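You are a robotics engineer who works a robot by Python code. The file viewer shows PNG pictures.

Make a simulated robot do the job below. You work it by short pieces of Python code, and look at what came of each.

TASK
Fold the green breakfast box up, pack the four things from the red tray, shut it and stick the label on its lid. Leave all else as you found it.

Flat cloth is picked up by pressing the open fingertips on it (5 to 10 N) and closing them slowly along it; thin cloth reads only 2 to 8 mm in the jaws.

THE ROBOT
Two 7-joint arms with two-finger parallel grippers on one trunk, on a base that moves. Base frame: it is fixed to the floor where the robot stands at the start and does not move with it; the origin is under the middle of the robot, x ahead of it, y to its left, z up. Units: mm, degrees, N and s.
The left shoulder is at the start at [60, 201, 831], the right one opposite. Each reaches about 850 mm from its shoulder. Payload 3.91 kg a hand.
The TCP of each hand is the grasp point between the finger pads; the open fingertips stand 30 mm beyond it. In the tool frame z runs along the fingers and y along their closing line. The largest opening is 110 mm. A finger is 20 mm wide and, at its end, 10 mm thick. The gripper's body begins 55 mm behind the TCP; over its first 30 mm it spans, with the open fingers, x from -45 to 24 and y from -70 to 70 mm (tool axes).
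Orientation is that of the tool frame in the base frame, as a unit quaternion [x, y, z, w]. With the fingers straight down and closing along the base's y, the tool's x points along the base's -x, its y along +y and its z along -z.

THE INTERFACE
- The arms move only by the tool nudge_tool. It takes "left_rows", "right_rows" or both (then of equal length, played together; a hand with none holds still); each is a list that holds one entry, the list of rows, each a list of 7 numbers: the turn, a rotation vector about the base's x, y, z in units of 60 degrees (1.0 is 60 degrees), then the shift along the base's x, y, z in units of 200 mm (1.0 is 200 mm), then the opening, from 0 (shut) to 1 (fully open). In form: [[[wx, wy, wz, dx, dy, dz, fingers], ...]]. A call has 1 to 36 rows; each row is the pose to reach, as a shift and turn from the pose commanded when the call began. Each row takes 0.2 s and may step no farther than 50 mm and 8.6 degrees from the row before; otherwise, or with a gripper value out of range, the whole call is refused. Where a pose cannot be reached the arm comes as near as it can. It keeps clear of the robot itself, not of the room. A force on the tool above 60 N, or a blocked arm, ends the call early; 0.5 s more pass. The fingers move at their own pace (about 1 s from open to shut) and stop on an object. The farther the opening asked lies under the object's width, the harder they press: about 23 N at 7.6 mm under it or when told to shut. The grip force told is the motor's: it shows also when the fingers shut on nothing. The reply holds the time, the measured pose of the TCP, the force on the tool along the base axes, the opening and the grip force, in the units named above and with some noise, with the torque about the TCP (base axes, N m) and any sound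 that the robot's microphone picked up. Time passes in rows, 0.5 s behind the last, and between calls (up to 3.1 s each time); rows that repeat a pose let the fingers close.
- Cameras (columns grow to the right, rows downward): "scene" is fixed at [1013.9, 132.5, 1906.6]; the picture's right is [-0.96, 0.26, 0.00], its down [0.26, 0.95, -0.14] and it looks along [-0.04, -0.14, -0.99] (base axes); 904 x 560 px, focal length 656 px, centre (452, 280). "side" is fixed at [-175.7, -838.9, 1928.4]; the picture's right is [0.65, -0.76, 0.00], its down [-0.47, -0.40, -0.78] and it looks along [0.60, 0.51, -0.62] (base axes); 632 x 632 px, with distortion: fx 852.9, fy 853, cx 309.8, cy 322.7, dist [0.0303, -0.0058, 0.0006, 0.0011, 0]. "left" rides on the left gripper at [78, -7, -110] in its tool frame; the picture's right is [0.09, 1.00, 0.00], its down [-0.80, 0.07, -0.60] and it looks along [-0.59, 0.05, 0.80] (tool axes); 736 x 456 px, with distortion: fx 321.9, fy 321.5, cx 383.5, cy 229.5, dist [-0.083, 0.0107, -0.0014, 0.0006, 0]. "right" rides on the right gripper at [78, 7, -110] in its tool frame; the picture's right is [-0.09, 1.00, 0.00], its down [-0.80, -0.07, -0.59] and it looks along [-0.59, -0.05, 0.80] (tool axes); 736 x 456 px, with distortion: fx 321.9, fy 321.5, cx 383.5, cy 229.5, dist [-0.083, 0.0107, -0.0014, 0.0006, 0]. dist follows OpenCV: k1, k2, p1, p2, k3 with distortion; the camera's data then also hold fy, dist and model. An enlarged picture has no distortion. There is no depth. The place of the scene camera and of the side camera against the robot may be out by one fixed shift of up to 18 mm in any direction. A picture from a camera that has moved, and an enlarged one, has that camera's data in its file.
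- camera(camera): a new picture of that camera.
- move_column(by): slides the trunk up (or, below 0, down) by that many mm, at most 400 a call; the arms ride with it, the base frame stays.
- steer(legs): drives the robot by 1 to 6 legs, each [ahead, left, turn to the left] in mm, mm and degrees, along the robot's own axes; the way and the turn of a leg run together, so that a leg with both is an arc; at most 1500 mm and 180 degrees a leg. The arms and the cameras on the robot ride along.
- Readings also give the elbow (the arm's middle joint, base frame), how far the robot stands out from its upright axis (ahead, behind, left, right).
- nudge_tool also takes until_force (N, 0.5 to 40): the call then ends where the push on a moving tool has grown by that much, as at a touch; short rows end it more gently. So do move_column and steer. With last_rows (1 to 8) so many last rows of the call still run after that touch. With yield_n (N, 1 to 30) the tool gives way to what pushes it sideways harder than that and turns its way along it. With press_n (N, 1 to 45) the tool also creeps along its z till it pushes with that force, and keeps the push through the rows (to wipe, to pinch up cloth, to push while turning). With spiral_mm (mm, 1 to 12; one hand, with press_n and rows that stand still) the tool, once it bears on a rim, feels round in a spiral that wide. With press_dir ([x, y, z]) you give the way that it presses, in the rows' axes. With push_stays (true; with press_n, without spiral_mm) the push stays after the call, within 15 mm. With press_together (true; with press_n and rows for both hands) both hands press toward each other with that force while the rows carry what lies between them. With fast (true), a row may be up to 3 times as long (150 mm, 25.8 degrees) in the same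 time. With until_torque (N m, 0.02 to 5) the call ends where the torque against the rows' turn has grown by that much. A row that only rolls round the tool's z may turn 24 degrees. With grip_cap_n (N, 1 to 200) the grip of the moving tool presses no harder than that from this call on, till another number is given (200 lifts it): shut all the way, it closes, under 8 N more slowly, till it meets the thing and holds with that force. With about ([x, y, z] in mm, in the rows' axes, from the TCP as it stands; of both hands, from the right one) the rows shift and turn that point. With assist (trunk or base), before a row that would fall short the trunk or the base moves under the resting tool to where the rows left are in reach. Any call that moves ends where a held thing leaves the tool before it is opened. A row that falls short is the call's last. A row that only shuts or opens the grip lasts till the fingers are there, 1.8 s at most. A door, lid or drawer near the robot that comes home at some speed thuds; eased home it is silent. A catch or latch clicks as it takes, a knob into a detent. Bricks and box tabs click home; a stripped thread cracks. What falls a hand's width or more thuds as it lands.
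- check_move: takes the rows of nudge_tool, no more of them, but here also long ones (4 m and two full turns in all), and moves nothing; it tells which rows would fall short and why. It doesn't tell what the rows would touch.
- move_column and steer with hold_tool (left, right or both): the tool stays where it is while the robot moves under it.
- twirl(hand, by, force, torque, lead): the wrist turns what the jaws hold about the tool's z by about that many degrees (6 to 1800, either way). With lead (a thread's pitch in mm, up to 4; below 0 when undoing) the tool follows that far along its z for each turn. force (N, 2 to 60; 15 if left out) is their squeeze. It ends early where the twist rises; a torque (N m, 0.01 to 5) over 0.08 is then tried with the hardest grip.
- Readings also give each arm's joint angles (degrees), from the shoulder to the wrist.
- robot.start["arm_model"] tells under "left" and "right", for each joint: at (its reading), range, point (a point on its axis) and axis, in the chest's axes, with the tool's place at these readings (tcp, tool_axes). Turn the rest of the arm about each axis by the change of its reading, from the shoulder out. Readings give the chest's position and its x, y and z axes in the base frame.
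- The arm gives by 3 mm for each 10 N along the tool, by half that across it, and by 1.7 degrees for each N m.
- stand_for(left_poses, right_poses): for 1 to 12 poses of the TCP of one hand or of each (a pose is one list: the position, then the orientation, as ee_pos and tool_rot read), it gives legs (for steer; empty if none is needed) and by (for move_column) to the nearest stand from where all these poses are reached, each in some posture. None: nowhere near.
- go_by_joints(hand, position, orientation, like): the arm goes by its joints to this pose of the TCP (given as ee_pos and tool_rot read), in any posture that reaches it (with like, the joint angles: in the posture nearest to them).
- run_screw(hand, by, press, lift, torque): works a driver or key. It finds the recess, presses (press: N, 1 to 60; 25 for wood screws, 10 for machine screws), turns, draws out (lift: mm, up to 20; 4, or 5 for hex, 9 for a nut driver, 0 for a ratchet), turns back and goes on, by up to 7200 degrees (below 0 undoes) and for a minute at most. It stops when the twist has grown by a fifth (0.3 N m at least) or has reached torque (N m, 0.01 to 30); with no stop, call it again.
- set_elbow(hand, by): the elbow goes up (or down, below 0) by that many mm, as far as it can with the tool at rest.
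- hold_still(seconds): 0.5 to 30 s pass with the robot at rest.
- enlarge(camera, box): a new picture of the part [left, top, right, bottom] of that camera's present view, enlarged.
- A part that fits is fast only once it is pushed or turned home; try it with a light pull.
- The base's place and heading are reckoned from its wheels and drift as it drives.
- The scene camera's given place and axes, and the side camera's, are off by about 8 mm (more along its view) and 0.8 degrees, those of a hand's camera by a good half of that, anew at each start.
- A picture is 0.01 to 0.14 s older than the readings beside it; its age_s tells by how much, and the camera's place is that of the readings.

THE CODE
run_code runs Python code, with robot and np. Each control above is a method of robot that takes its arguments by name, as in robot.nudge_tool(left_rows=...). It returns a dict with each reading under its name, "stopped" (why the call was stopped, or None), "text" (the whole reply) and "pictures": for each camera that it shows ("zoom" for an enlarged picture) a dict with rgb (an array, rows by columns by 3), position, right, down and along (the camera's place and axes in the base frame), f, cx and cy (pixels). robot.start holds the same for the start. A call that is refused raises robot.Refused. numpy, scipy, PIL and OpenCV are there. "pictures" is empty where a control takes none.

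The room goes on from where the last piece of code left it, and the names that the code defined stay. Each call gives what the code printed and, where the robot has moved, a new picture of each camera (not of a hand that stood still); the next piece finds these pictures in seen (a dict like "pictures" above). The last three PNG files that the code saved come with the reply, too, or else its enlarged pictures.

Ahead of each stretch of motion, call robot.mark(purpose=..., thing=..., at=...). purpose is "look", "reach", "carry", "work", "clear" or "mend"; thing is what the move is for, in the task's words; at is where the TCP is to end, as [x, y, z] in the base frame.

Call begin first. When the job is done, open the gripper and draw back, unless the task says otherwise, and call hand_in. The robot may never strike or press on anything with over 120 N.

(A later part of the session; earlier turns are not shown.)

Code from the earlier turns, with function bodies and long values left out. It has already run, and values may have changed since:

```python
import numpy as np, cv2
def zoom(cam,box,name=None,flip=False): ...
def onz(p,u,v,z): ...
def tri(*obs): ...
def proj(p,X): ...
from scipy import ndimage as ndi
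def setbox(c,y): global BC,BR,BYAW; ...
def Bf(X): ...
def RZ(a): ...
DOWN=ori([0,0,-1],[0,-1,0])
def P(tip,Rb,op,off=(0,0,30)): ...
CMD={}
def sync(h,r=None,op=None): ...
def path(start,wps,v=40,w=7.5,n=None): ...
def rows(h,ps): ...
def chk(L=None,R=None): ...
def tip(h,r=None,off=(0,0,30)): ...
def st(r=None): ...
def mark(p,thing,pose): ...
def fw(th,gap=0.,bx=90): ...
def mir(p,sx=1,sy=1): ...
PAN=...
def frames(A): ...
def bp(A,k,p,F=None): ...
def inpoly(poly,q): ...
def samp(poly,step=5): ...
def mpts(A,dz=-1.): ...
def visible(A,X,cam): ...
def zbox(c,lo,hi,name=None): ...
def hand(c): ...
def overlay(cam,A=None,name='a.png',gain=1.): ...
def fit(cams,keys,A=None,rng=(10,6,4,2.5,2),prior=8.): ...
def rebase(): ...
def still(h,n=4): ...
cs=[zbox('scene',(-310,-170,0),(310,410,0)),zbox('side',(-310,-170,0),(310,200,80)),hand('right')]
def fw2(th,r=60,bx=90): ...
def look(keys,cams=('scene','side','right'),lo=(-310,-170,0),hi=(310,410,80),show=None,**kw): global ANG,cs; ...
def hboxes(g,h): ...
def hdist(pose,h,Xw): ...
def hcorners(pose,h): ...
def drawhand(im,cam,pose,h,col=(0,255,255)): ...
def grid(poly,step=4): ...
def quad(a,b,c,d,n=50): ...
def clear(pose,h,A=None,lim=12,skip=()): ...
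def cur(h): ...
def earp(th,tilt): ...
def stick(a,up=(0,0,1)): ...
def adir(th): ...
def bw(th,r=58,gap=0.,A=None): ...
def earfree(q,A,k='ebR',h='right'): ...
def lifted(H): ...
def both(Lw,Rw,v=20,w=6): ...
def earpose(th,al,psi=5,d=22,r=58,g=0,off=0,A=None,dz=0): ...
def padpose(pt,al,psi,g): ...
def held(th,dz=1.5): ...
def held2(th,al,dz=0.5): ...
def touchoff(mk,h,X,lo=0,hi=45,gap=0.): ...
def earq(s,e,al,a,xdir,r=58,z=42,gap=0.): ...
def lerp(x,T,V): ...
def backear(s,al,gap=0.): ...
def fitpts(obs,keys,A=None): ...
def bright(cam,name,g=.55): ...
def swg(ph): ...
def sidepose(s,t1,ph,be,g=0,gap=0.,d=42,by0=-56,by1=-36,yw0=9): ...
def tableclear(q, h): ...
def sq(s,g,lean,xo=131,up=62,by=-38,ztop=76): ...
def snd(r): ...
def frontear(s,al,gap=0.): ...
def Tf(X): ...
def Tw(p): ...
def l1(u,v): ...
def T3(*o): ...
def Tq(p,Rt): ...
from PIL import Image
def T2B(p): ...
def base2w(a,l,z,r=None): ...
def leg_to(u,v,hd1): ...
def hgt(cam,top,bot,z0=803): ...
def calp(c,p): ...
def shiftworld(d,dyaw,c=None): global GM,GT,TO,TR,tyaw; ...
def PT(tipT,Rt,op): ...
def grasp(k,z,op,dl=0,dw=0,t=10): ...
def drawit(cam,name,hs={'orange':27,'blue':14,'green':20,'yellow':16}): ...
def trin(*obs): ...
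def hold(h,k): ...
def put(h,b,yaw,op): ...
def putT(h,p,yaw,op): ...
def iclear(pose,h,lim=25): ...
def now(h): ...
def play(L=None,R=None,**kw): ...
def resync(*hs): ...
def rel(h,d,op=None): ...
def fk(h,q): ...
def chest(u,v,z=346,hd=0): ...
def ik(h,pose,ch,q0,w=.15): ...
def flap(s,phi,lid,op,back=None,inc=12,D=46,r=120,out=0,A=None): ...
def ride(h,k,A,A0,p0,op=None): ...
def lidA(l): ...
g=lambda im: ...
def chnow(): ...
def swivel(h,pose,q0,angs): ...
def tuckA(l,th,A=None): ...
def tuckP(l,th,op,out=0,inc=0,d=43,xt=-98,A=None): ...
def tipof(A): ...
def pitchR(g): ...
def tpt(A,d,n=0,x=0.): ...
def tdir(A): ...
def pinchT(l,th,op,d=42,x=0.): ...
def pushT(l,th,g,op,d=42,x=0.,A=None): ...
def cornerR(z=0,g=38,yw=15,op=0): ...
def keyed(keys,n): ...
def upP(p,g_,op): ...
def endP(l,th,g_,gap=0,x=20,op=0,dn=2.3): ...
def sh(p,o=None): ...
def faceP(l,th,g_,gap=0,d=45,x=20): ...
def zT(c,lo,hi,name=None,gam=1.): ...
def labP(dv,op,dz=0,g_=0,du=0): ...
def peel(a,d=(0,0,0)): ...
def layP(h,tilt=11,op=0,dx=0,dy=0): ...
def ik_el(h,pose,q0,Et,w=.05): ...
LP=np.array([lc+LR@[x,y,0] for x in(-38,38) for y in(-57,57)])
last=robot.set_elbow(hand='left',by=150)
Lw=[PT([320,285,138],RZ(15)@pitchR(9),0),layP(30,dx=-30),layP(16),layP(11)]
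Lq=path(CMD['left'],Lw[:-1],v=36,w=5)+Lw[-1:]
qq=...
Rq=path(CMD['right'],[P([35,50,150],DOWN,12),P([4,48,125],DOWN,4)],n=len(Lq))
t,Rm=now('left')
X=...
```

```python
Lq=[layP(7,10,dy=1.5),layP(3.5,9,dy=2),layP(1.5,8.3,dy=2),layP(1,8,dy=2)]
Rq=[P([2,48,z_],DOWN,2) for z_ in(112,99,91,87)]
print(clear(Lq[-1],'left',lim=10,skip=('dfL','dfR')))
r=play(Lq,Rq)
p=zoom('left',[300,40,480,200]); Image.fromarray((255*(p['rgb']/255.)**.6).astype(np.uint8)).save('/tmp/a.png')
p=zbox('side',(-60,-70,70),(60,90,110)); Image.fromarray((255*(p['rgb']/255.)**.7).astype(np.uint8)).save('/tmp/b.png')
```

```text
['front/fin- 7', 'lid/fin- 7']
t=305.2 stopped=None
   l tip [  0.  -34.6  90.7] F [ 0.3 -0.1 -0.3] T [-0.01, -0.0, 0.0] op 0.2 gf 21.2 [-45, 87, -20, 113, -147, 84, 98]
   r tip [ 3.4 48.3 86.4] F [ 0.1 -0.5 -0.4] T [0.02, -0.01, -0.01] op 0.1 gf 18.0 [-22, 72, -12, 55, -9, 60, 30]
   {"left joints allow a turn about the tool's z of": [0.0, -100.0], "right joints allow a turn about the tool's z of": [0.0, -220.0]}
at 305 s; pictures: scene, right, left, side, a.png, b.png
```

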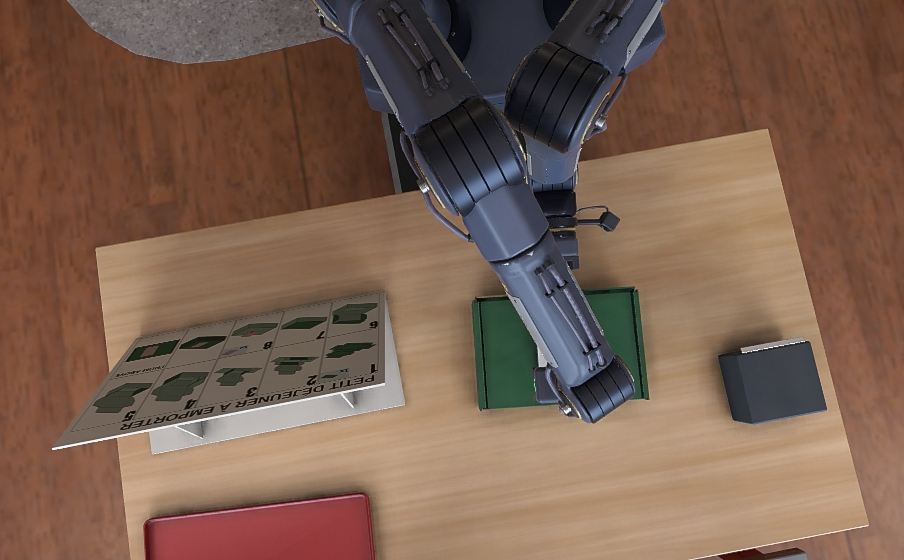

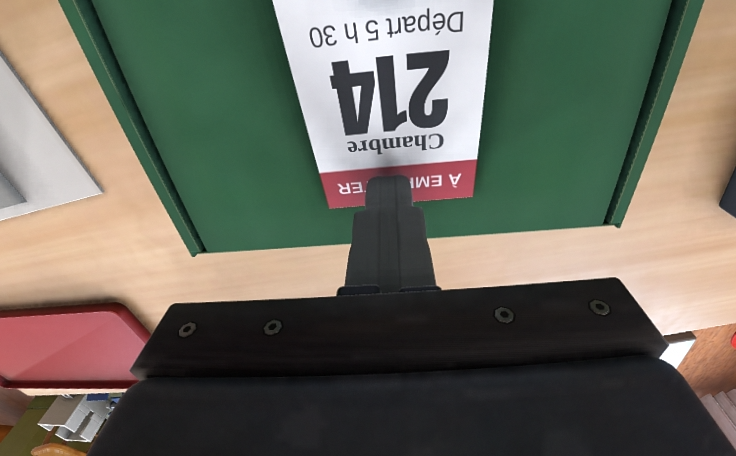

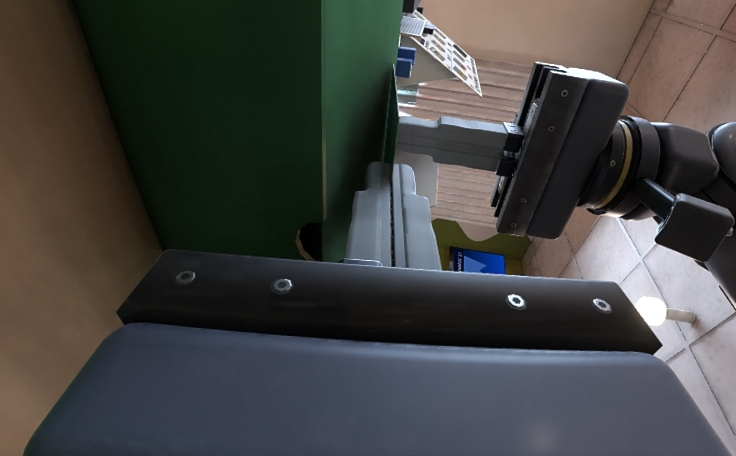

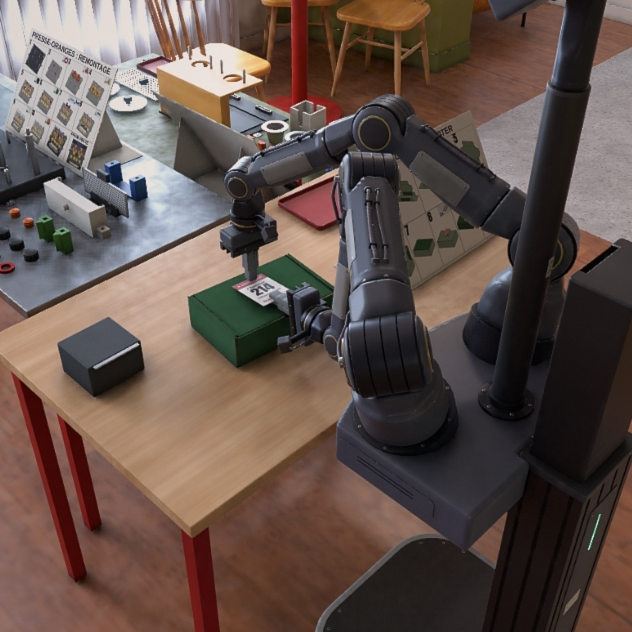

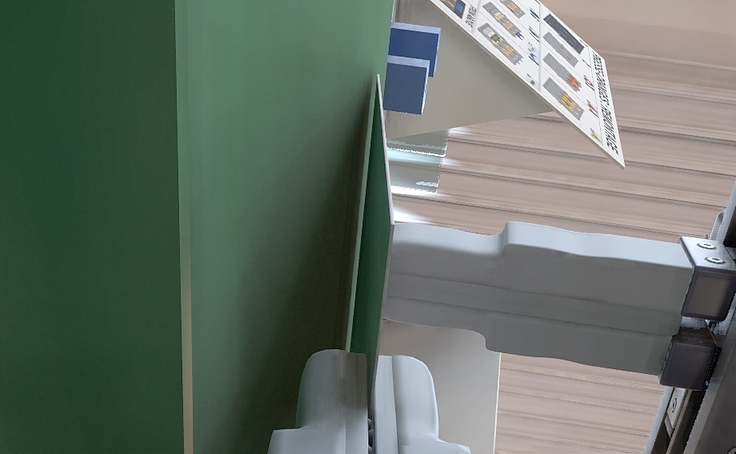

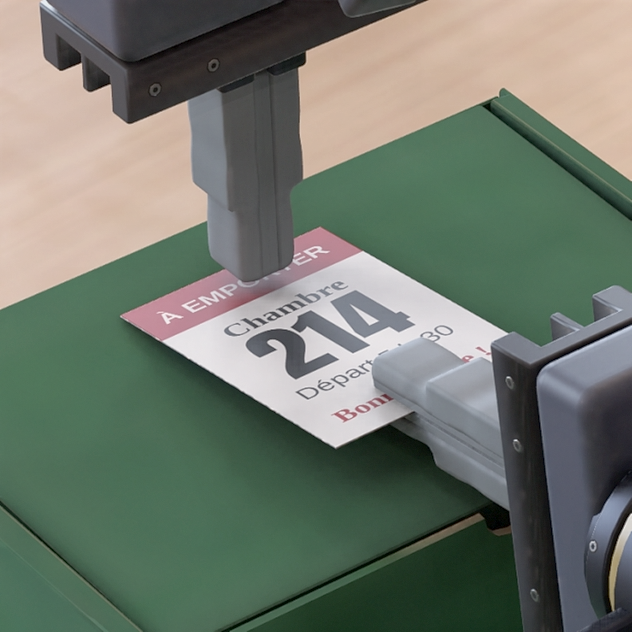

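```python
print([Bf(onz(hand('right'),u,v,802.6+77.5)).round(1) for u,v in[(329,208),(473,197),(205,253),(603,226)]])
mark('work','label',P([2,48,79],DOWN,0))
r=play(None,[rel('right',[0,0,-2],0),rel('right',[0,0,-3],0),rel('right',[0,0,-3],0),rel('right',[0,0,-3],0)],press_n=3,push_stays=True); snd(r)
t0,R0,_=CMD['left']
Lq=[(t0+[0,0,1.5],R0,8),(t0+[0,0,2],R0,8)]+[(t0+[0,0,2+dz]-R0[:,2]*d,R0,8) for d,dz in[(6,-.5),(14,-1),(24,-1),(38,0),(55,4)]]
mark('clear','label',Lq[-1])
r=play(Lq); snd(r)
p=zoom('left',[280,20,500,220]); Image.fromarray((255*(p['rgb']/255.)**.6).astype(np.uint8)).save('/tmp/a.png')
p=zbox('side',(-60,-70,70),(60,90,110)); Image.fromarray((255*(p['rgb']/255.)**.7).astype(np.uint8)).save('/tmp/b.png')
```

```text
[array([36.6, 56.4, 77.5]), array([-39.4,  56.2,  77.5]), array([118.8,  81.4,  77.5]), array([-116.5,   81.8,   77.5])]
t=306.1 stopped=None
   l tip [  0.  -34.5  90.5] F [ 0.4  0.1 -1.3] T [-0.02, -0.0, 0.06] op 0.2 gf 21.6 [-45, 87, -20, 113, -147, 84, 98]
   r tip [ 4.9 47.2 80.3] F [ 1.  -0.8  3.4] T [-0.07, 0.01, 0.06] op 0.1 gf 18.3 [-22, 72, -12, 55, -9, 60, 30]
   {'left_mean force': [-0.12, 0.7, -0.55], 'right_mean force': [0.69, -1.06, 2.6], 'right_still pressing with': 3, "right joints allow a turn about the tool's z of": [0.0, -220.0]}
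[]
t=308.0 stopped=None
   l tip [  2.  -89.6 104.9] F [-1.3 -0.8 -0.1] T [-0.0, 0.02, 0.01] op 8.2 gf 0.0 [-46, 86, -14, 121, -144, 93, 98]
   r tip [ 4.  47.8 78.1] F [-0.2 -0.4  0. ] T [0.01, -0.03, -0.03] op 0.1 gf 18.3 [-22, 73, -12, 55, -9, 59, 30]
   {'right_still pressing with': 3, "left joints allow a turn about the tool's z of": [0.0, -100.0]}
[]
at 308 s; pictures: scene, right, left, side, a.png, b.png
```

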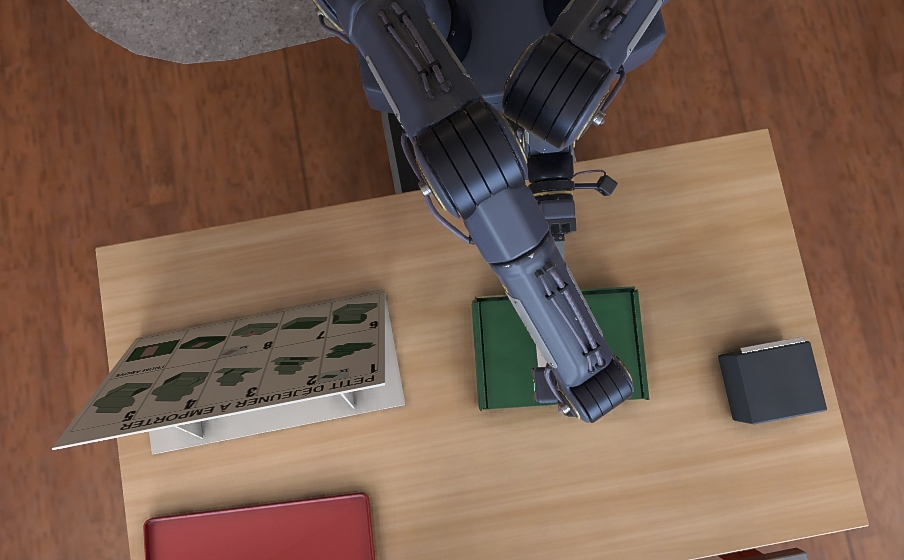

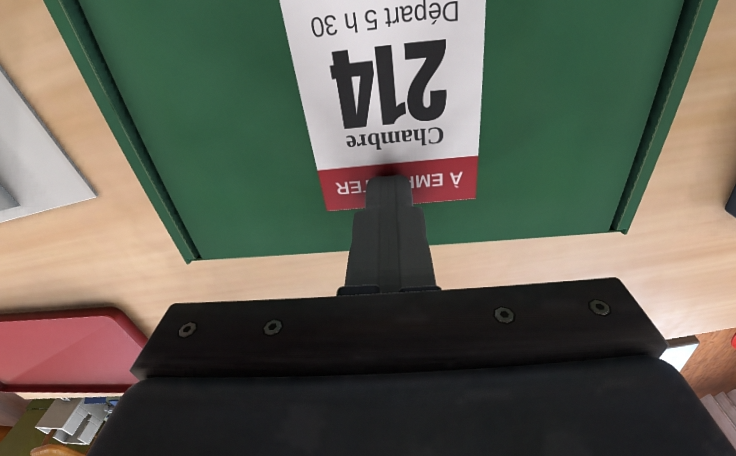

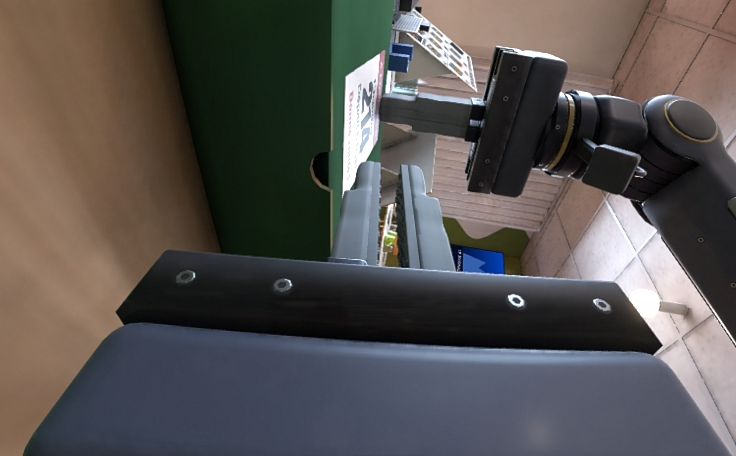

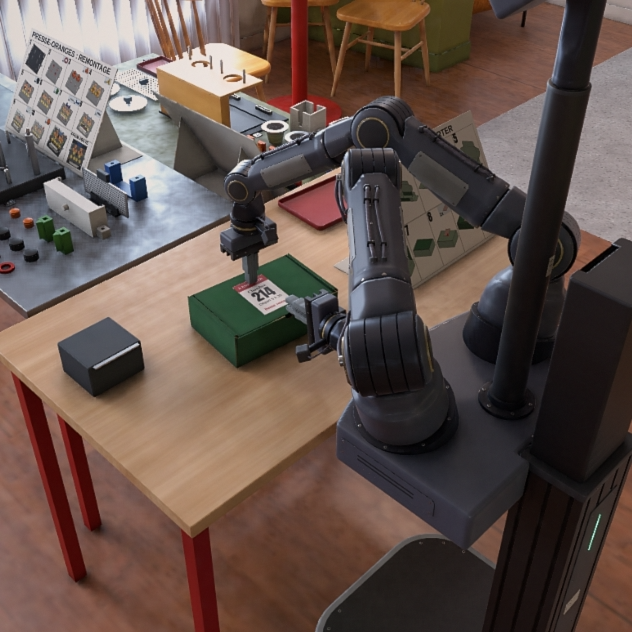

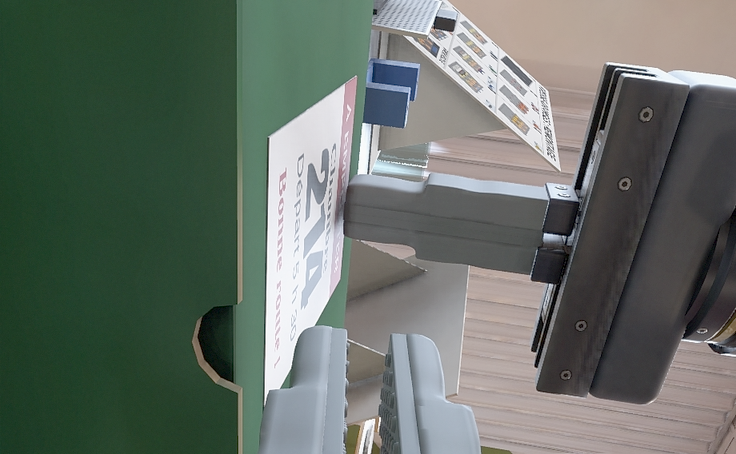

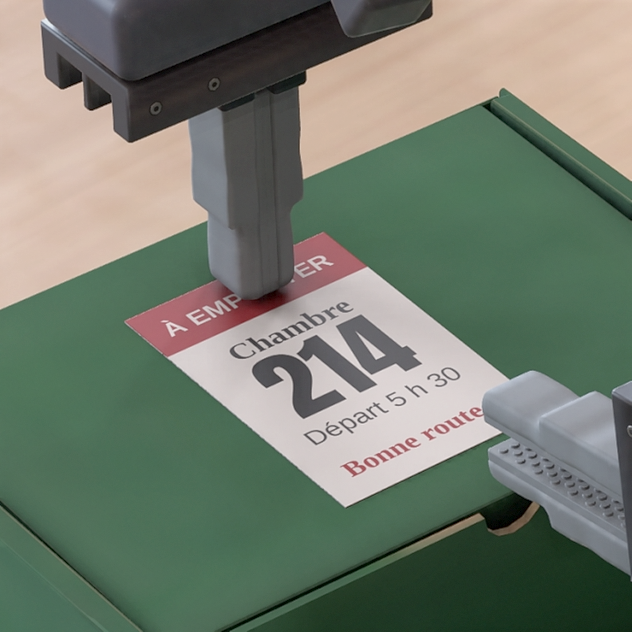

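```python
Lrest=PT([262,215,200],RZ(25)@pitchR(22),70)
Lq=path(CMD['left'],[PT([400,205,135],RZ(6)@pitchR(12),25),Lrest],v=38)
txt=robot.check_move(left_rows=rows('left',Lq))['text']; print(txt)
if 'every row' in txt:
    mark('clear','label',Lrest); r=play(Lq); print('elbows',Tf(last['left_elbow']),Tf(last['right_elbow']))
    def labcorn():
        p=zbox('side',(-60,-70,70),(60,90,110)); return p
    pa=labcorn()
    sync('right'); mark('work','label',P([2,-42,76],DOWN,0))
    r=play(None,[rel('right',[0,0,0],0)]*6,press_n=10); snd(r)
    pb=labcorn(); Image.fromarray((255*(pb['rgb']/255.)**.7).astype(np.uint8)).save('/tmp/a.png')
```

```text
every row is in reach
t=310.4 stopped=None
   l tip [-170.3 -112.3  196.9] F [ 0.   0.  -0.5] T [-0.02, -0.0, 0.03] op 70.3 gf 0.0 [-36, 51, -14, 136, -126, 71, 83]
   r tip [ 4.  47.8 77.6] F [ 0.6 -1.6  2.6] T [0.05, -0.06, -0.01] op 0.1 gf 18.5 [-22, 73, -12, 55, -10, 59, 30]
   {'right_still pressing with': 3, "left joints allow a turn about the tool's z of": [250.0, -130.0]}
elbows [310.3  13.7 596.7] [565.3 107.6 476.5]
t=311.7 stopped=None
   l tip [-170.6 -112.4  197.1] F [-0.1 -0.4 -0.1] T [0.01, 0.0, 0.01] op 70.3 gf 0.2 [-36, 51, -14, 136, -126, 71, 82]
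   r tip [ 3.6 47.9 78. ] F [ 2.8 -3.2  8. ] T [-0.01, -0.07, 0.0] op 0.1 gf 18.1 [-22, 73, -12, 55, -10, 59, 30]
   {'left_mean force': [-0.18, -0.13, -0.09], 'right_mean force': [1.1, -2.54, 8.93], "right joints allow a turn about the tool's z of": [160.0, -220.0]}
[]
at 312 s; pictures: scene, left, side, a.png
```

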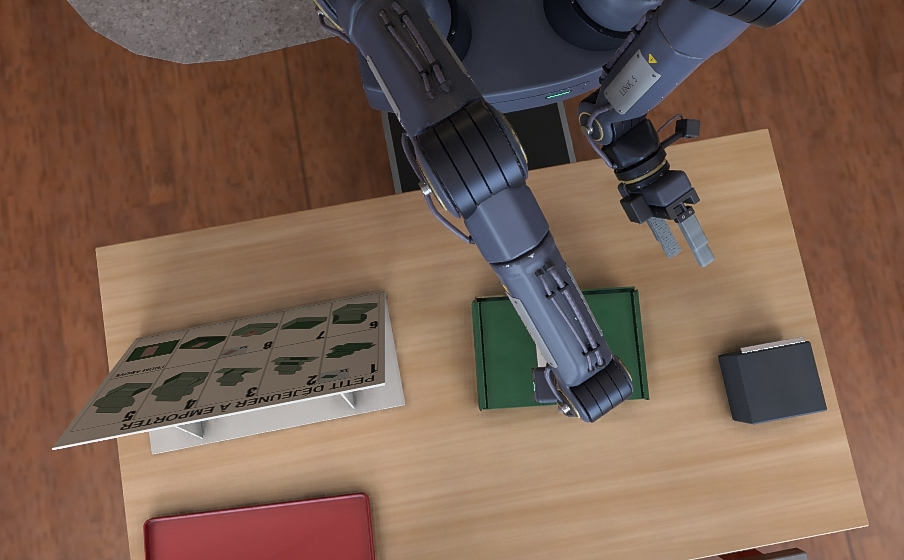

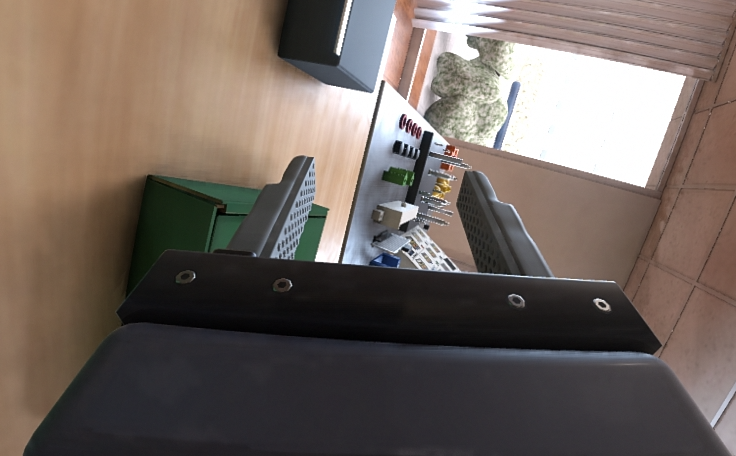

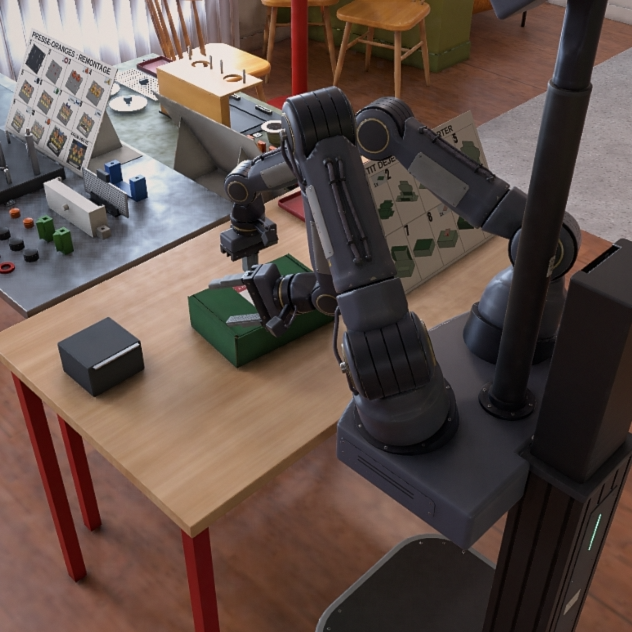

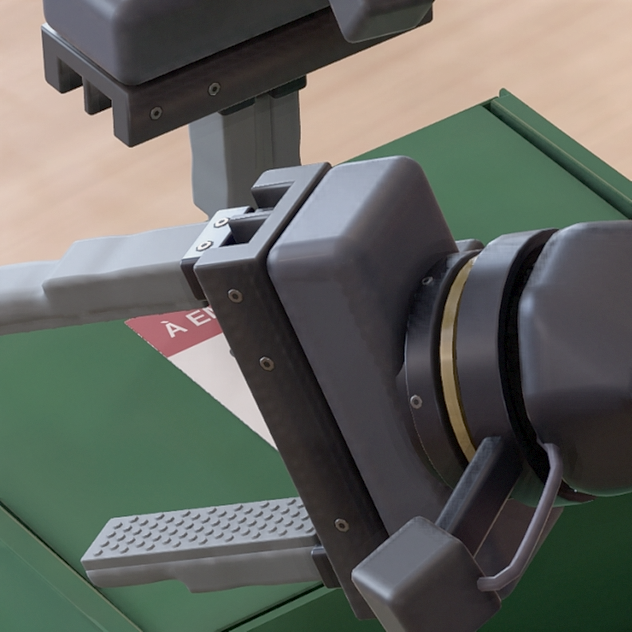

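```python
def surf(y): return 78.0+(y-48)*0.0287
def dab(y,op,N,x=0):
    t0=tip('right'); o0=CMD['right'][2]
    mid=P([(t0[0]+x)/2,(t0[1]+y)/2,surf(max(y,t0[1]))+9],DOWN,op)
    rowsR=[P([t0[0],t0[1],t0[2]+5],DOWN,o0),mid,P([x,y,surf(y)+7],DOWN,op),P([x,y,surf(y)+4],DOWN,op),P([x,y,surf(y)+2],DOWN,op)]
    play(None,rowsR,quiet=True)
    r=play(None,[CMD['right']]*5,press_n=N,quiet=True)
    print(tip('right').round(1),np.round(r['right_wrist_force'],1),r['right_mean force'],round(r['right_opening']),snd(r))
mark('work','label',P([0,-42,76],DOWN,44))
dab(44,42,10); dab(0,4,14); dab(-42,42,10)
c=hand('right'); Image.fromarray(c['rgb']).save('/tmp/a.png')
```

```text
{"right joints allow a turn about the tool's z of": [160.0, -220.0]}
   {'left_mean force': [-0.16, -0.12, -0.14], 'right_mean force': [0.41, -1.96, 8.66], "right joints allow a turn about the tool's z of": [160.0, -220.0]}
[]
[-0.  42.1 77.9] [ 0.3 -2.7 10.6] [0.41, -1.96, 8.66] 42 None
   {"right joints allow a turn about the tool's z of": [160.0, -230.0]}
   {'left_mean force': [0.07, 0.07, -0.01], 'right_mean force': [2.17, -3.38, 12.32], "right joints allow a turn about the tool's z of": [160.0, -230.0]}
[]
[ 1.3  0.2 76.2] [ 1.6 -4.4 13.1] [2.17, -3.38, 12.32] 4 None
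   {"right joints allow a turn about the tool's z of": [160.0, -240.0]}
   {'left_mean force': [0.16, 0.04, -0.09], 'right_mean force': [1.02, -1.95, 9.02], "right joints allow a turn about the tool's z of": [160.0, -240.0]}
[]
[ -1.1 -44.7  74.9] [ 2.  -3.4 10.1] [1.02, -1.95, 9.02] 42 None
at 319 s; pictures: scene, right, side, a.png
```

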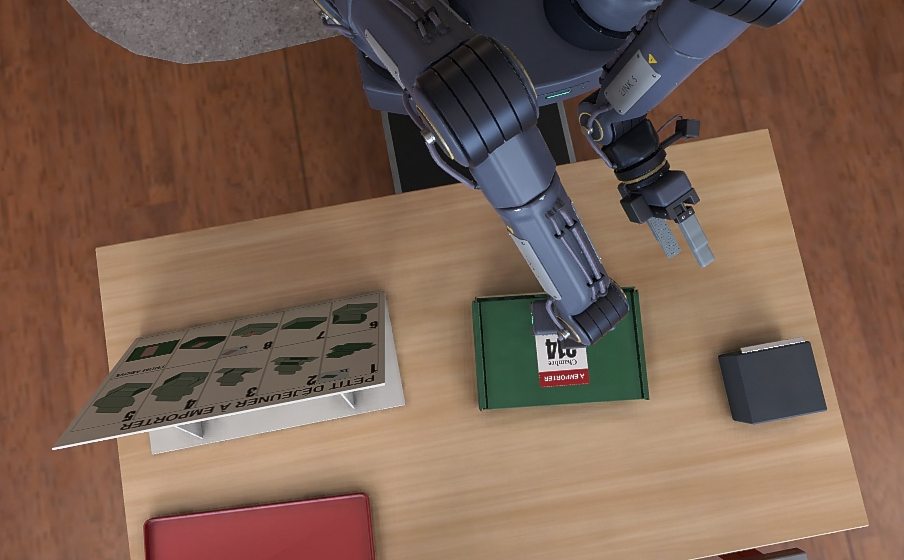

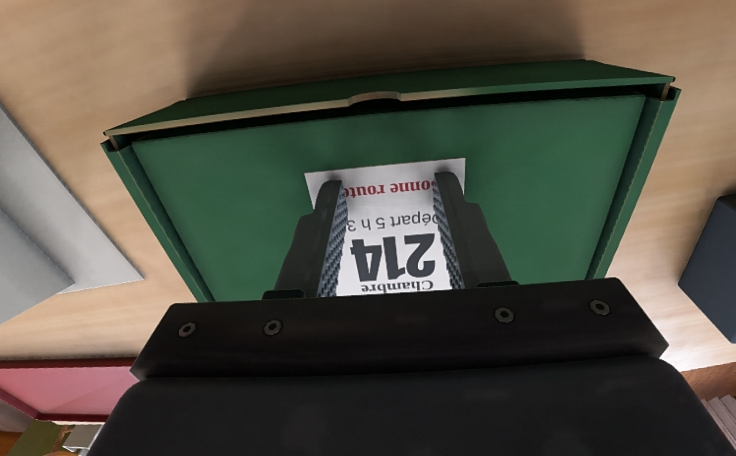

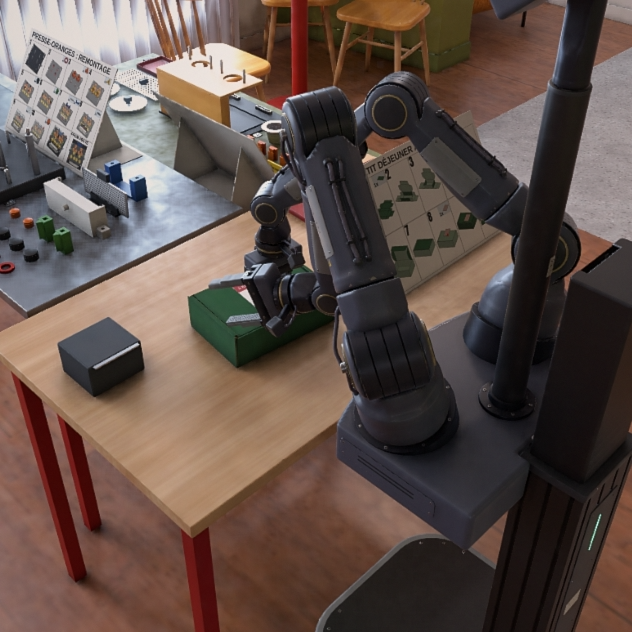

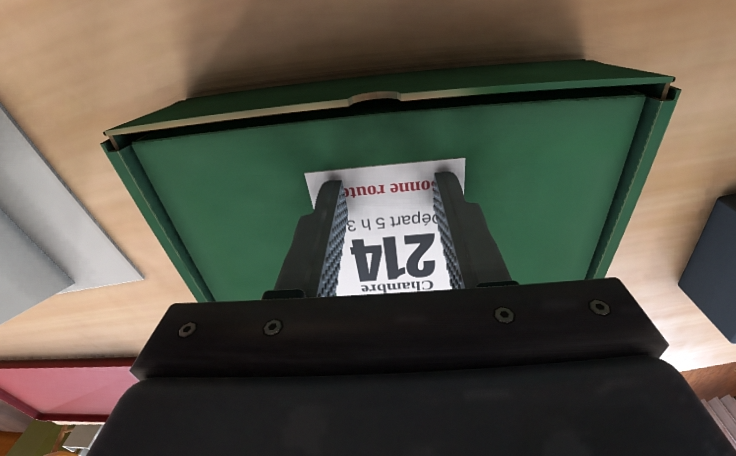

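```python
def snap(): return zbox('scene',(-135,-10,76),(135,95,78))
pa=snap()
t0=tip('right'); sync('right')
r=play(None,[P(t0+[0,dy,0.3],DOWN,42) for dy in(0,0,0,2,5,8,11,14)],press_n=2.5); snd(r)
pb=snap()
def edges(p):
    im=p['rgb'].astype(float); red=(im[...,0]>1.8*im[...,1])&(im[...,0]>110); grn=(im[...,1]>im[...,0]*1.25)&(im[...,1]>im[...,2]*1.1)
    out=[]
    for m in(red,grn):
        m=ndi.binary_opening(m,iterations=2); v,u=np.nonzero(m); k=np.random.RandomState(0).choice(len(u),min(6000,len(u)),replace=False)
        X=np.array([Bf(onz(p,a,b,802.6+77.5)) for a,b in zip(u[k],v[k])]); out.append(np.r_[np.percentile(X[:,0],[.5,99.5]),np.percentile(X[:,1],99)].round(1))
    return out
print(edges(pa),edges(pb))
Image.fromarray(np.vstack([pa['rgb'][250:],pb['rgb'][250:]])).save('/tmp/a.png')
```

```text
t=321.2 stopped=None
   l tip [-170.7 -112.4  197.3] F [-0.4  0.6 -0.3] T [0.05, -0.02, -0.03] op 70.3 gf 0.1 [-36, 50, -14, 136, -126, 71, 82]
   r tip [ -0.5 -29.4  76.4] F [ 1.1 -1.6  3.5] T [-0.08, 0.04, -0.03] op 42.1 gf 0.0 [-28, 65, -12, 76, -10, 48, 36]
   {"right joints allow a turn about the tool's z of": [160.0, -240.0]}
[]
[array([-39.5,  35.4,  56.5]), array([-128.1,  130.9,   84.8])] [array([-39.5,  35.5,  58.6]), array([-128.3,  130.8,   86.8])]
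at 321 s; pictures: scene, right, side, a.png
```

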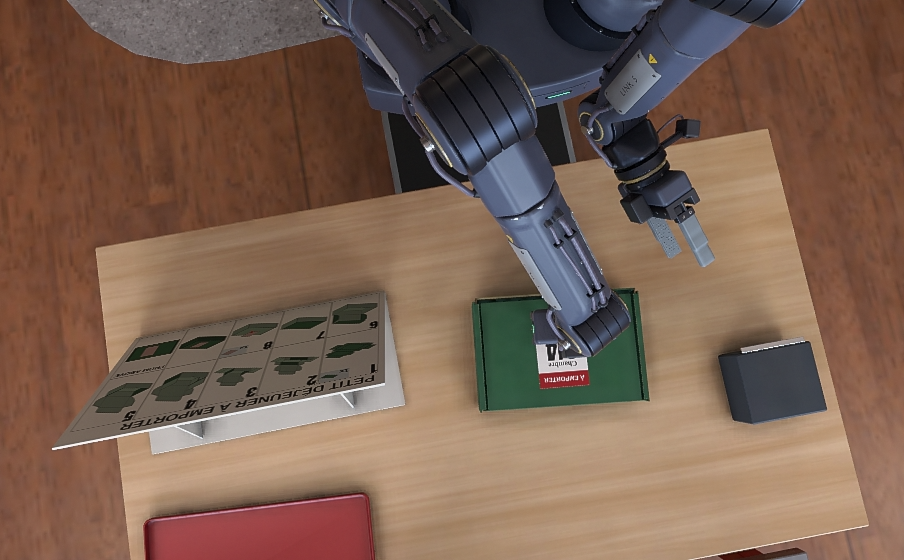

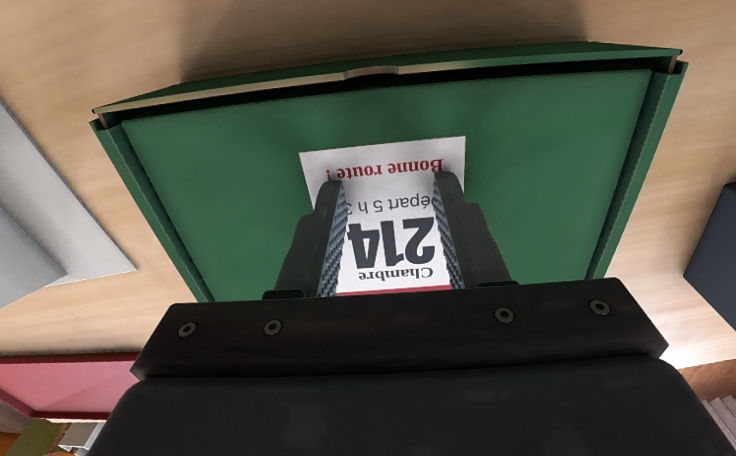

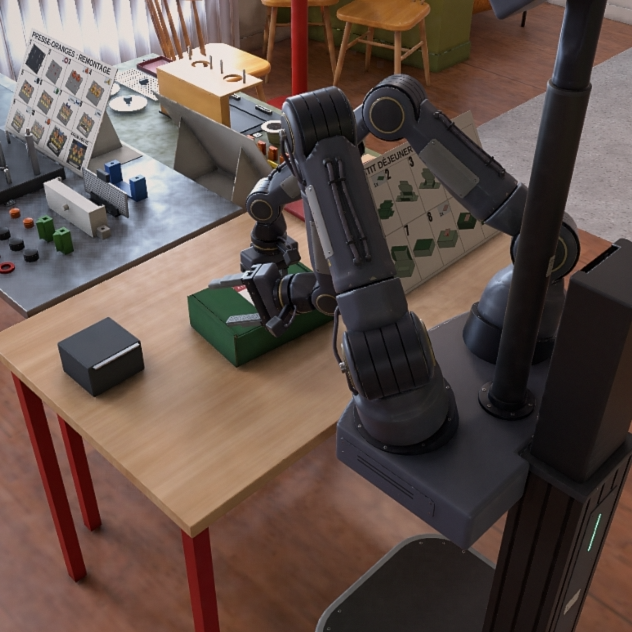

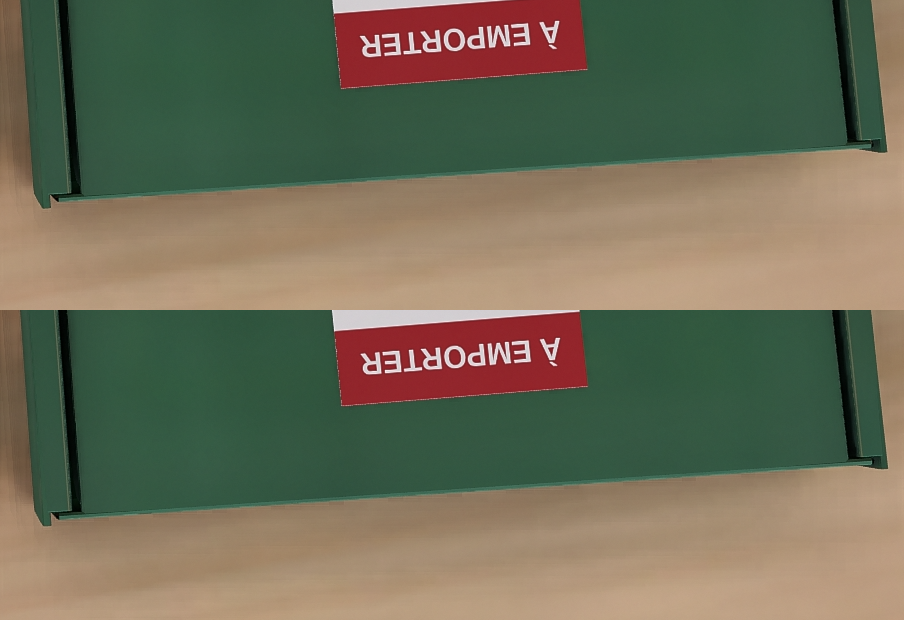

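```python
t0=tip('right'); Rrest=P([150,-130,265],DOWN,95)
Rq=[P(t0+[0,0,8],DOWN,42)]; Rq+=path(Rq[0],[P(t0+[10,-5,60],DOWN,55),Rrest],v=40)
print([clear(p,'right',lim=25,skip=tuple(PAN)) for p in Rq])
txt=robot.check_move(right_rows=rows('right',Rq))['text']; print(txt)
if 'every row' in txt:
    mark('clear','green breakfast box',Rrest); r=play(None,Rq); snd(r)
    look(['x','y','yaw','lid'],cams=('scene','right'),lo=(-160,-130,0),hi=(160,110,120),show=[],rng=(4,3,2))
    p=zbox('scene',(-140,-100,0),(140,100,80)); Image.fromarray(p['rgb'][::-1,::-1]).save('/tmp/a.png')
    s0=robot.start['pictures']['scene']['rgb']; s1=robot.camera(camera='scene')['pictures']['scene']['rgb']
    Image.fromarray(((s0.astype(int)+s1)//2).astype(np.uint8)).save('/tmp/b.png')
    s0=robot.start['pictures']['side']['rgb']; s1=robot.camera(camera='side')['pictures']['side']['rgb']
    Image.fromarray(((s0.astype(int)+s1)//2).astype(np.uint8)).save('/tmp/c.png')
```

```text
[[], [], [], [], [], [], [], []]
every row is in reach
t=323.4 stopped=None
   l tip [-171.4 -111.6  197.4] F [-1.2  1.2 -0.8] T [0.02, 0.0, 0.03] op 70.3 gf 0.0 [-36, 50, -14, 136, -126, 71, 82]
   r tip [ 150.8 -131.4  262.7] F [-0.4  0.  -0.1] T [-0.03, -0.03, 0.02] op 94.9 gf 0.0 [-32, 21, -18, 107, -16, 59, 31]
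   {"right joints allow a turn about the tool's z of": [200.0, -220.0]}
[]
{'x': 2.6, 'y': 2.4, 'yaw': -0.0, 'lid': 88.4} n [731, 725] med 0.81
at 323 s; pictures: scene, right, side, a.png, b.png, c.png
```

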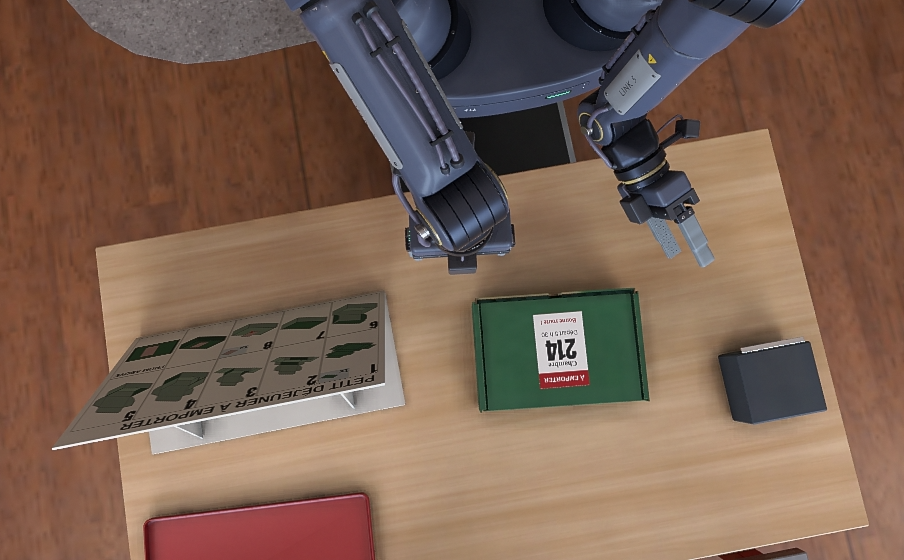

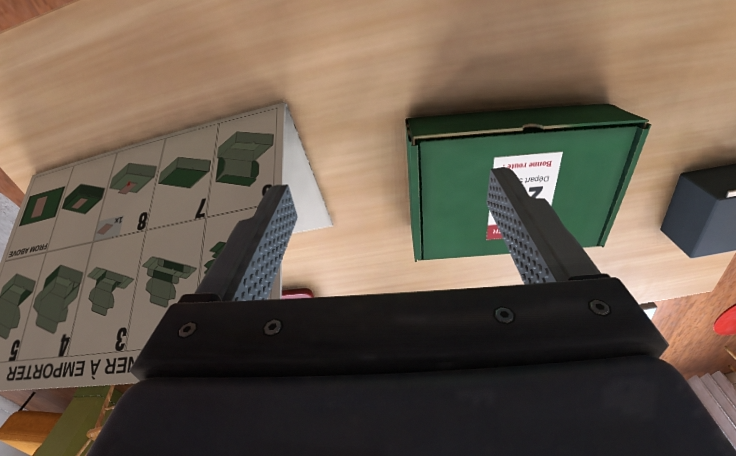

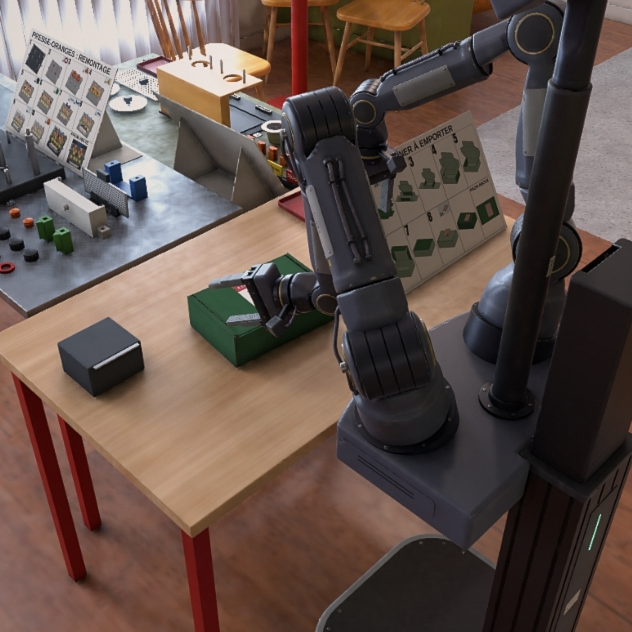

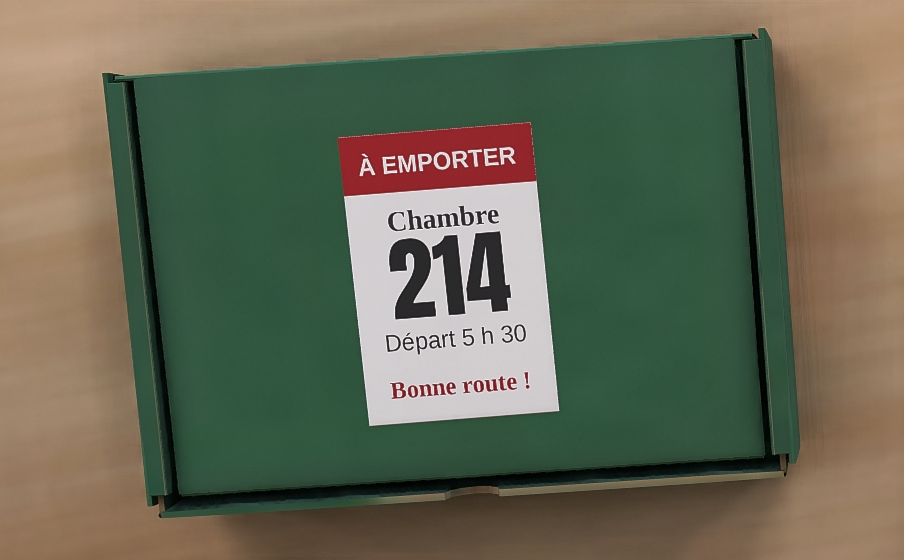

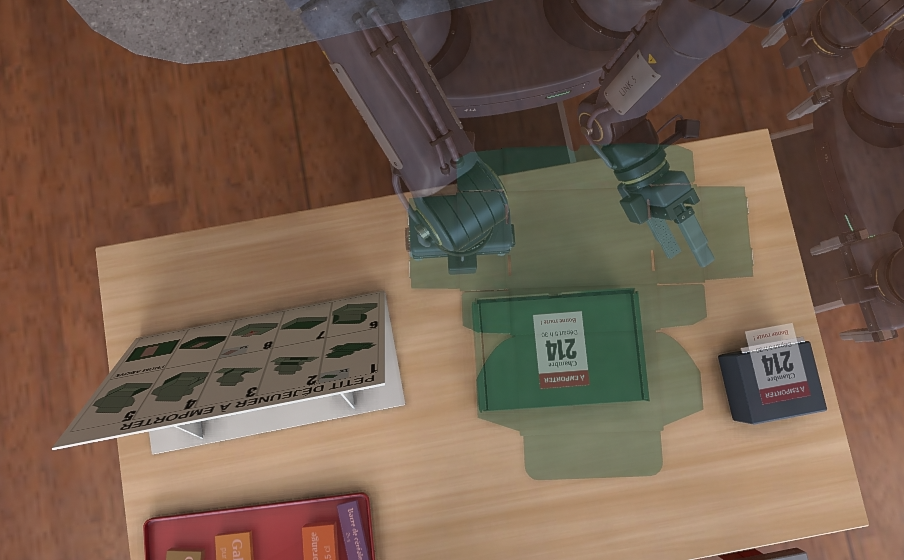

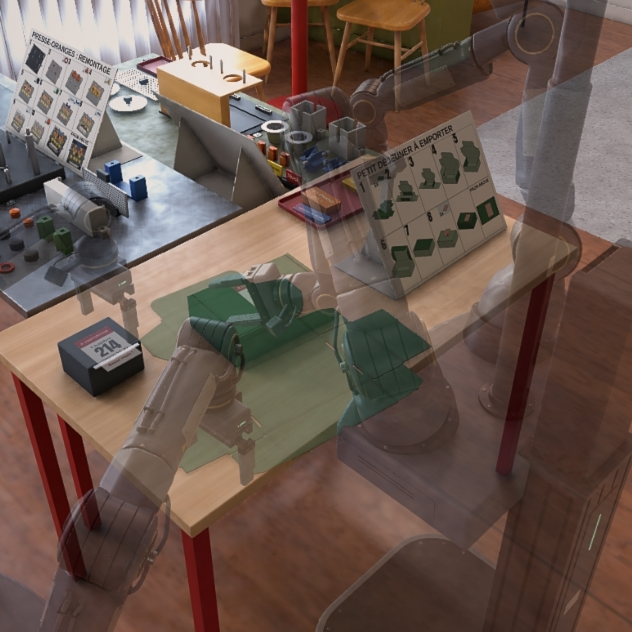

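```python
p=zbox('side',(-135,-95,0),(135,95,100)); Image.fromarray((255*(p['rgb']/255.)**.6).astype(np.uint8)).save('/tmp/a.png')
p=zoom('left',[130,160,340,290]); Image.fromarray((255*(p['rgb']/255.)**.6).astype(np.uint8)).rotate(90,expand=True).save('/tmp/b.png')
p=zoom('right',[395,90,665,270]); Image.fromarray((255*(p['rgb'][::-1,::-1]/255.)**.6).astype(np.uint8)).save('/tmp/c.png')
```

```text
at 323 s; pictures: a.png, b.png, c.png
```

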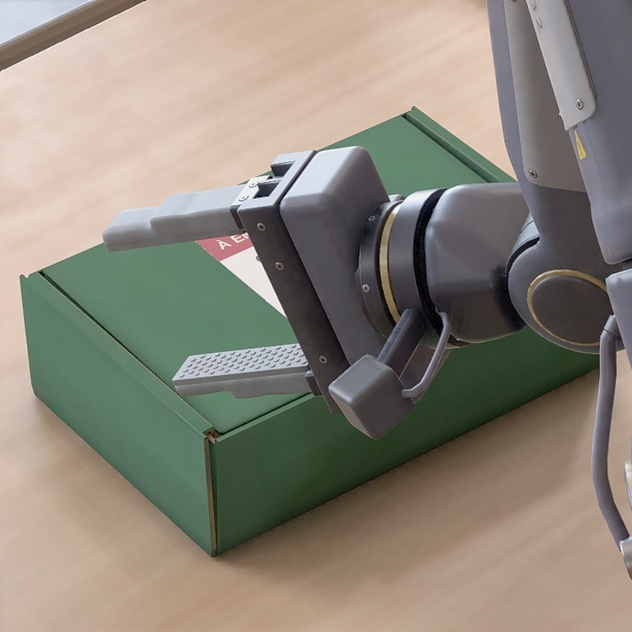

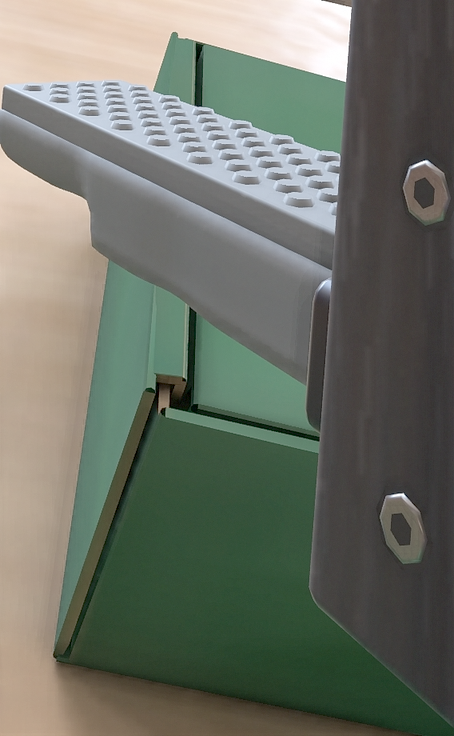

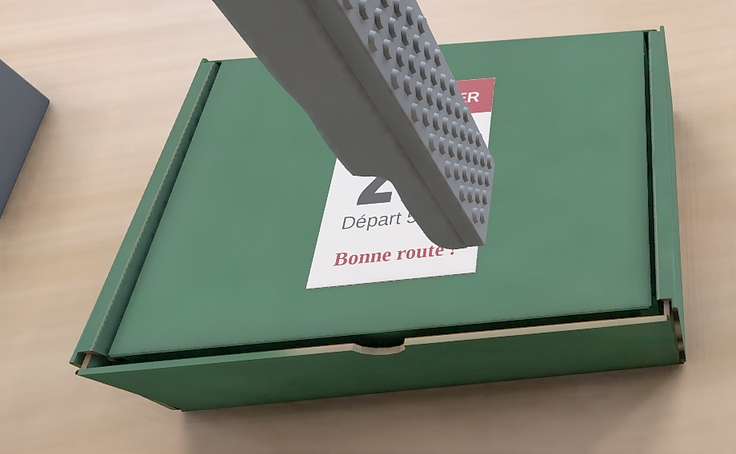

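Request:
hand_in()

```text
Handed in.
```

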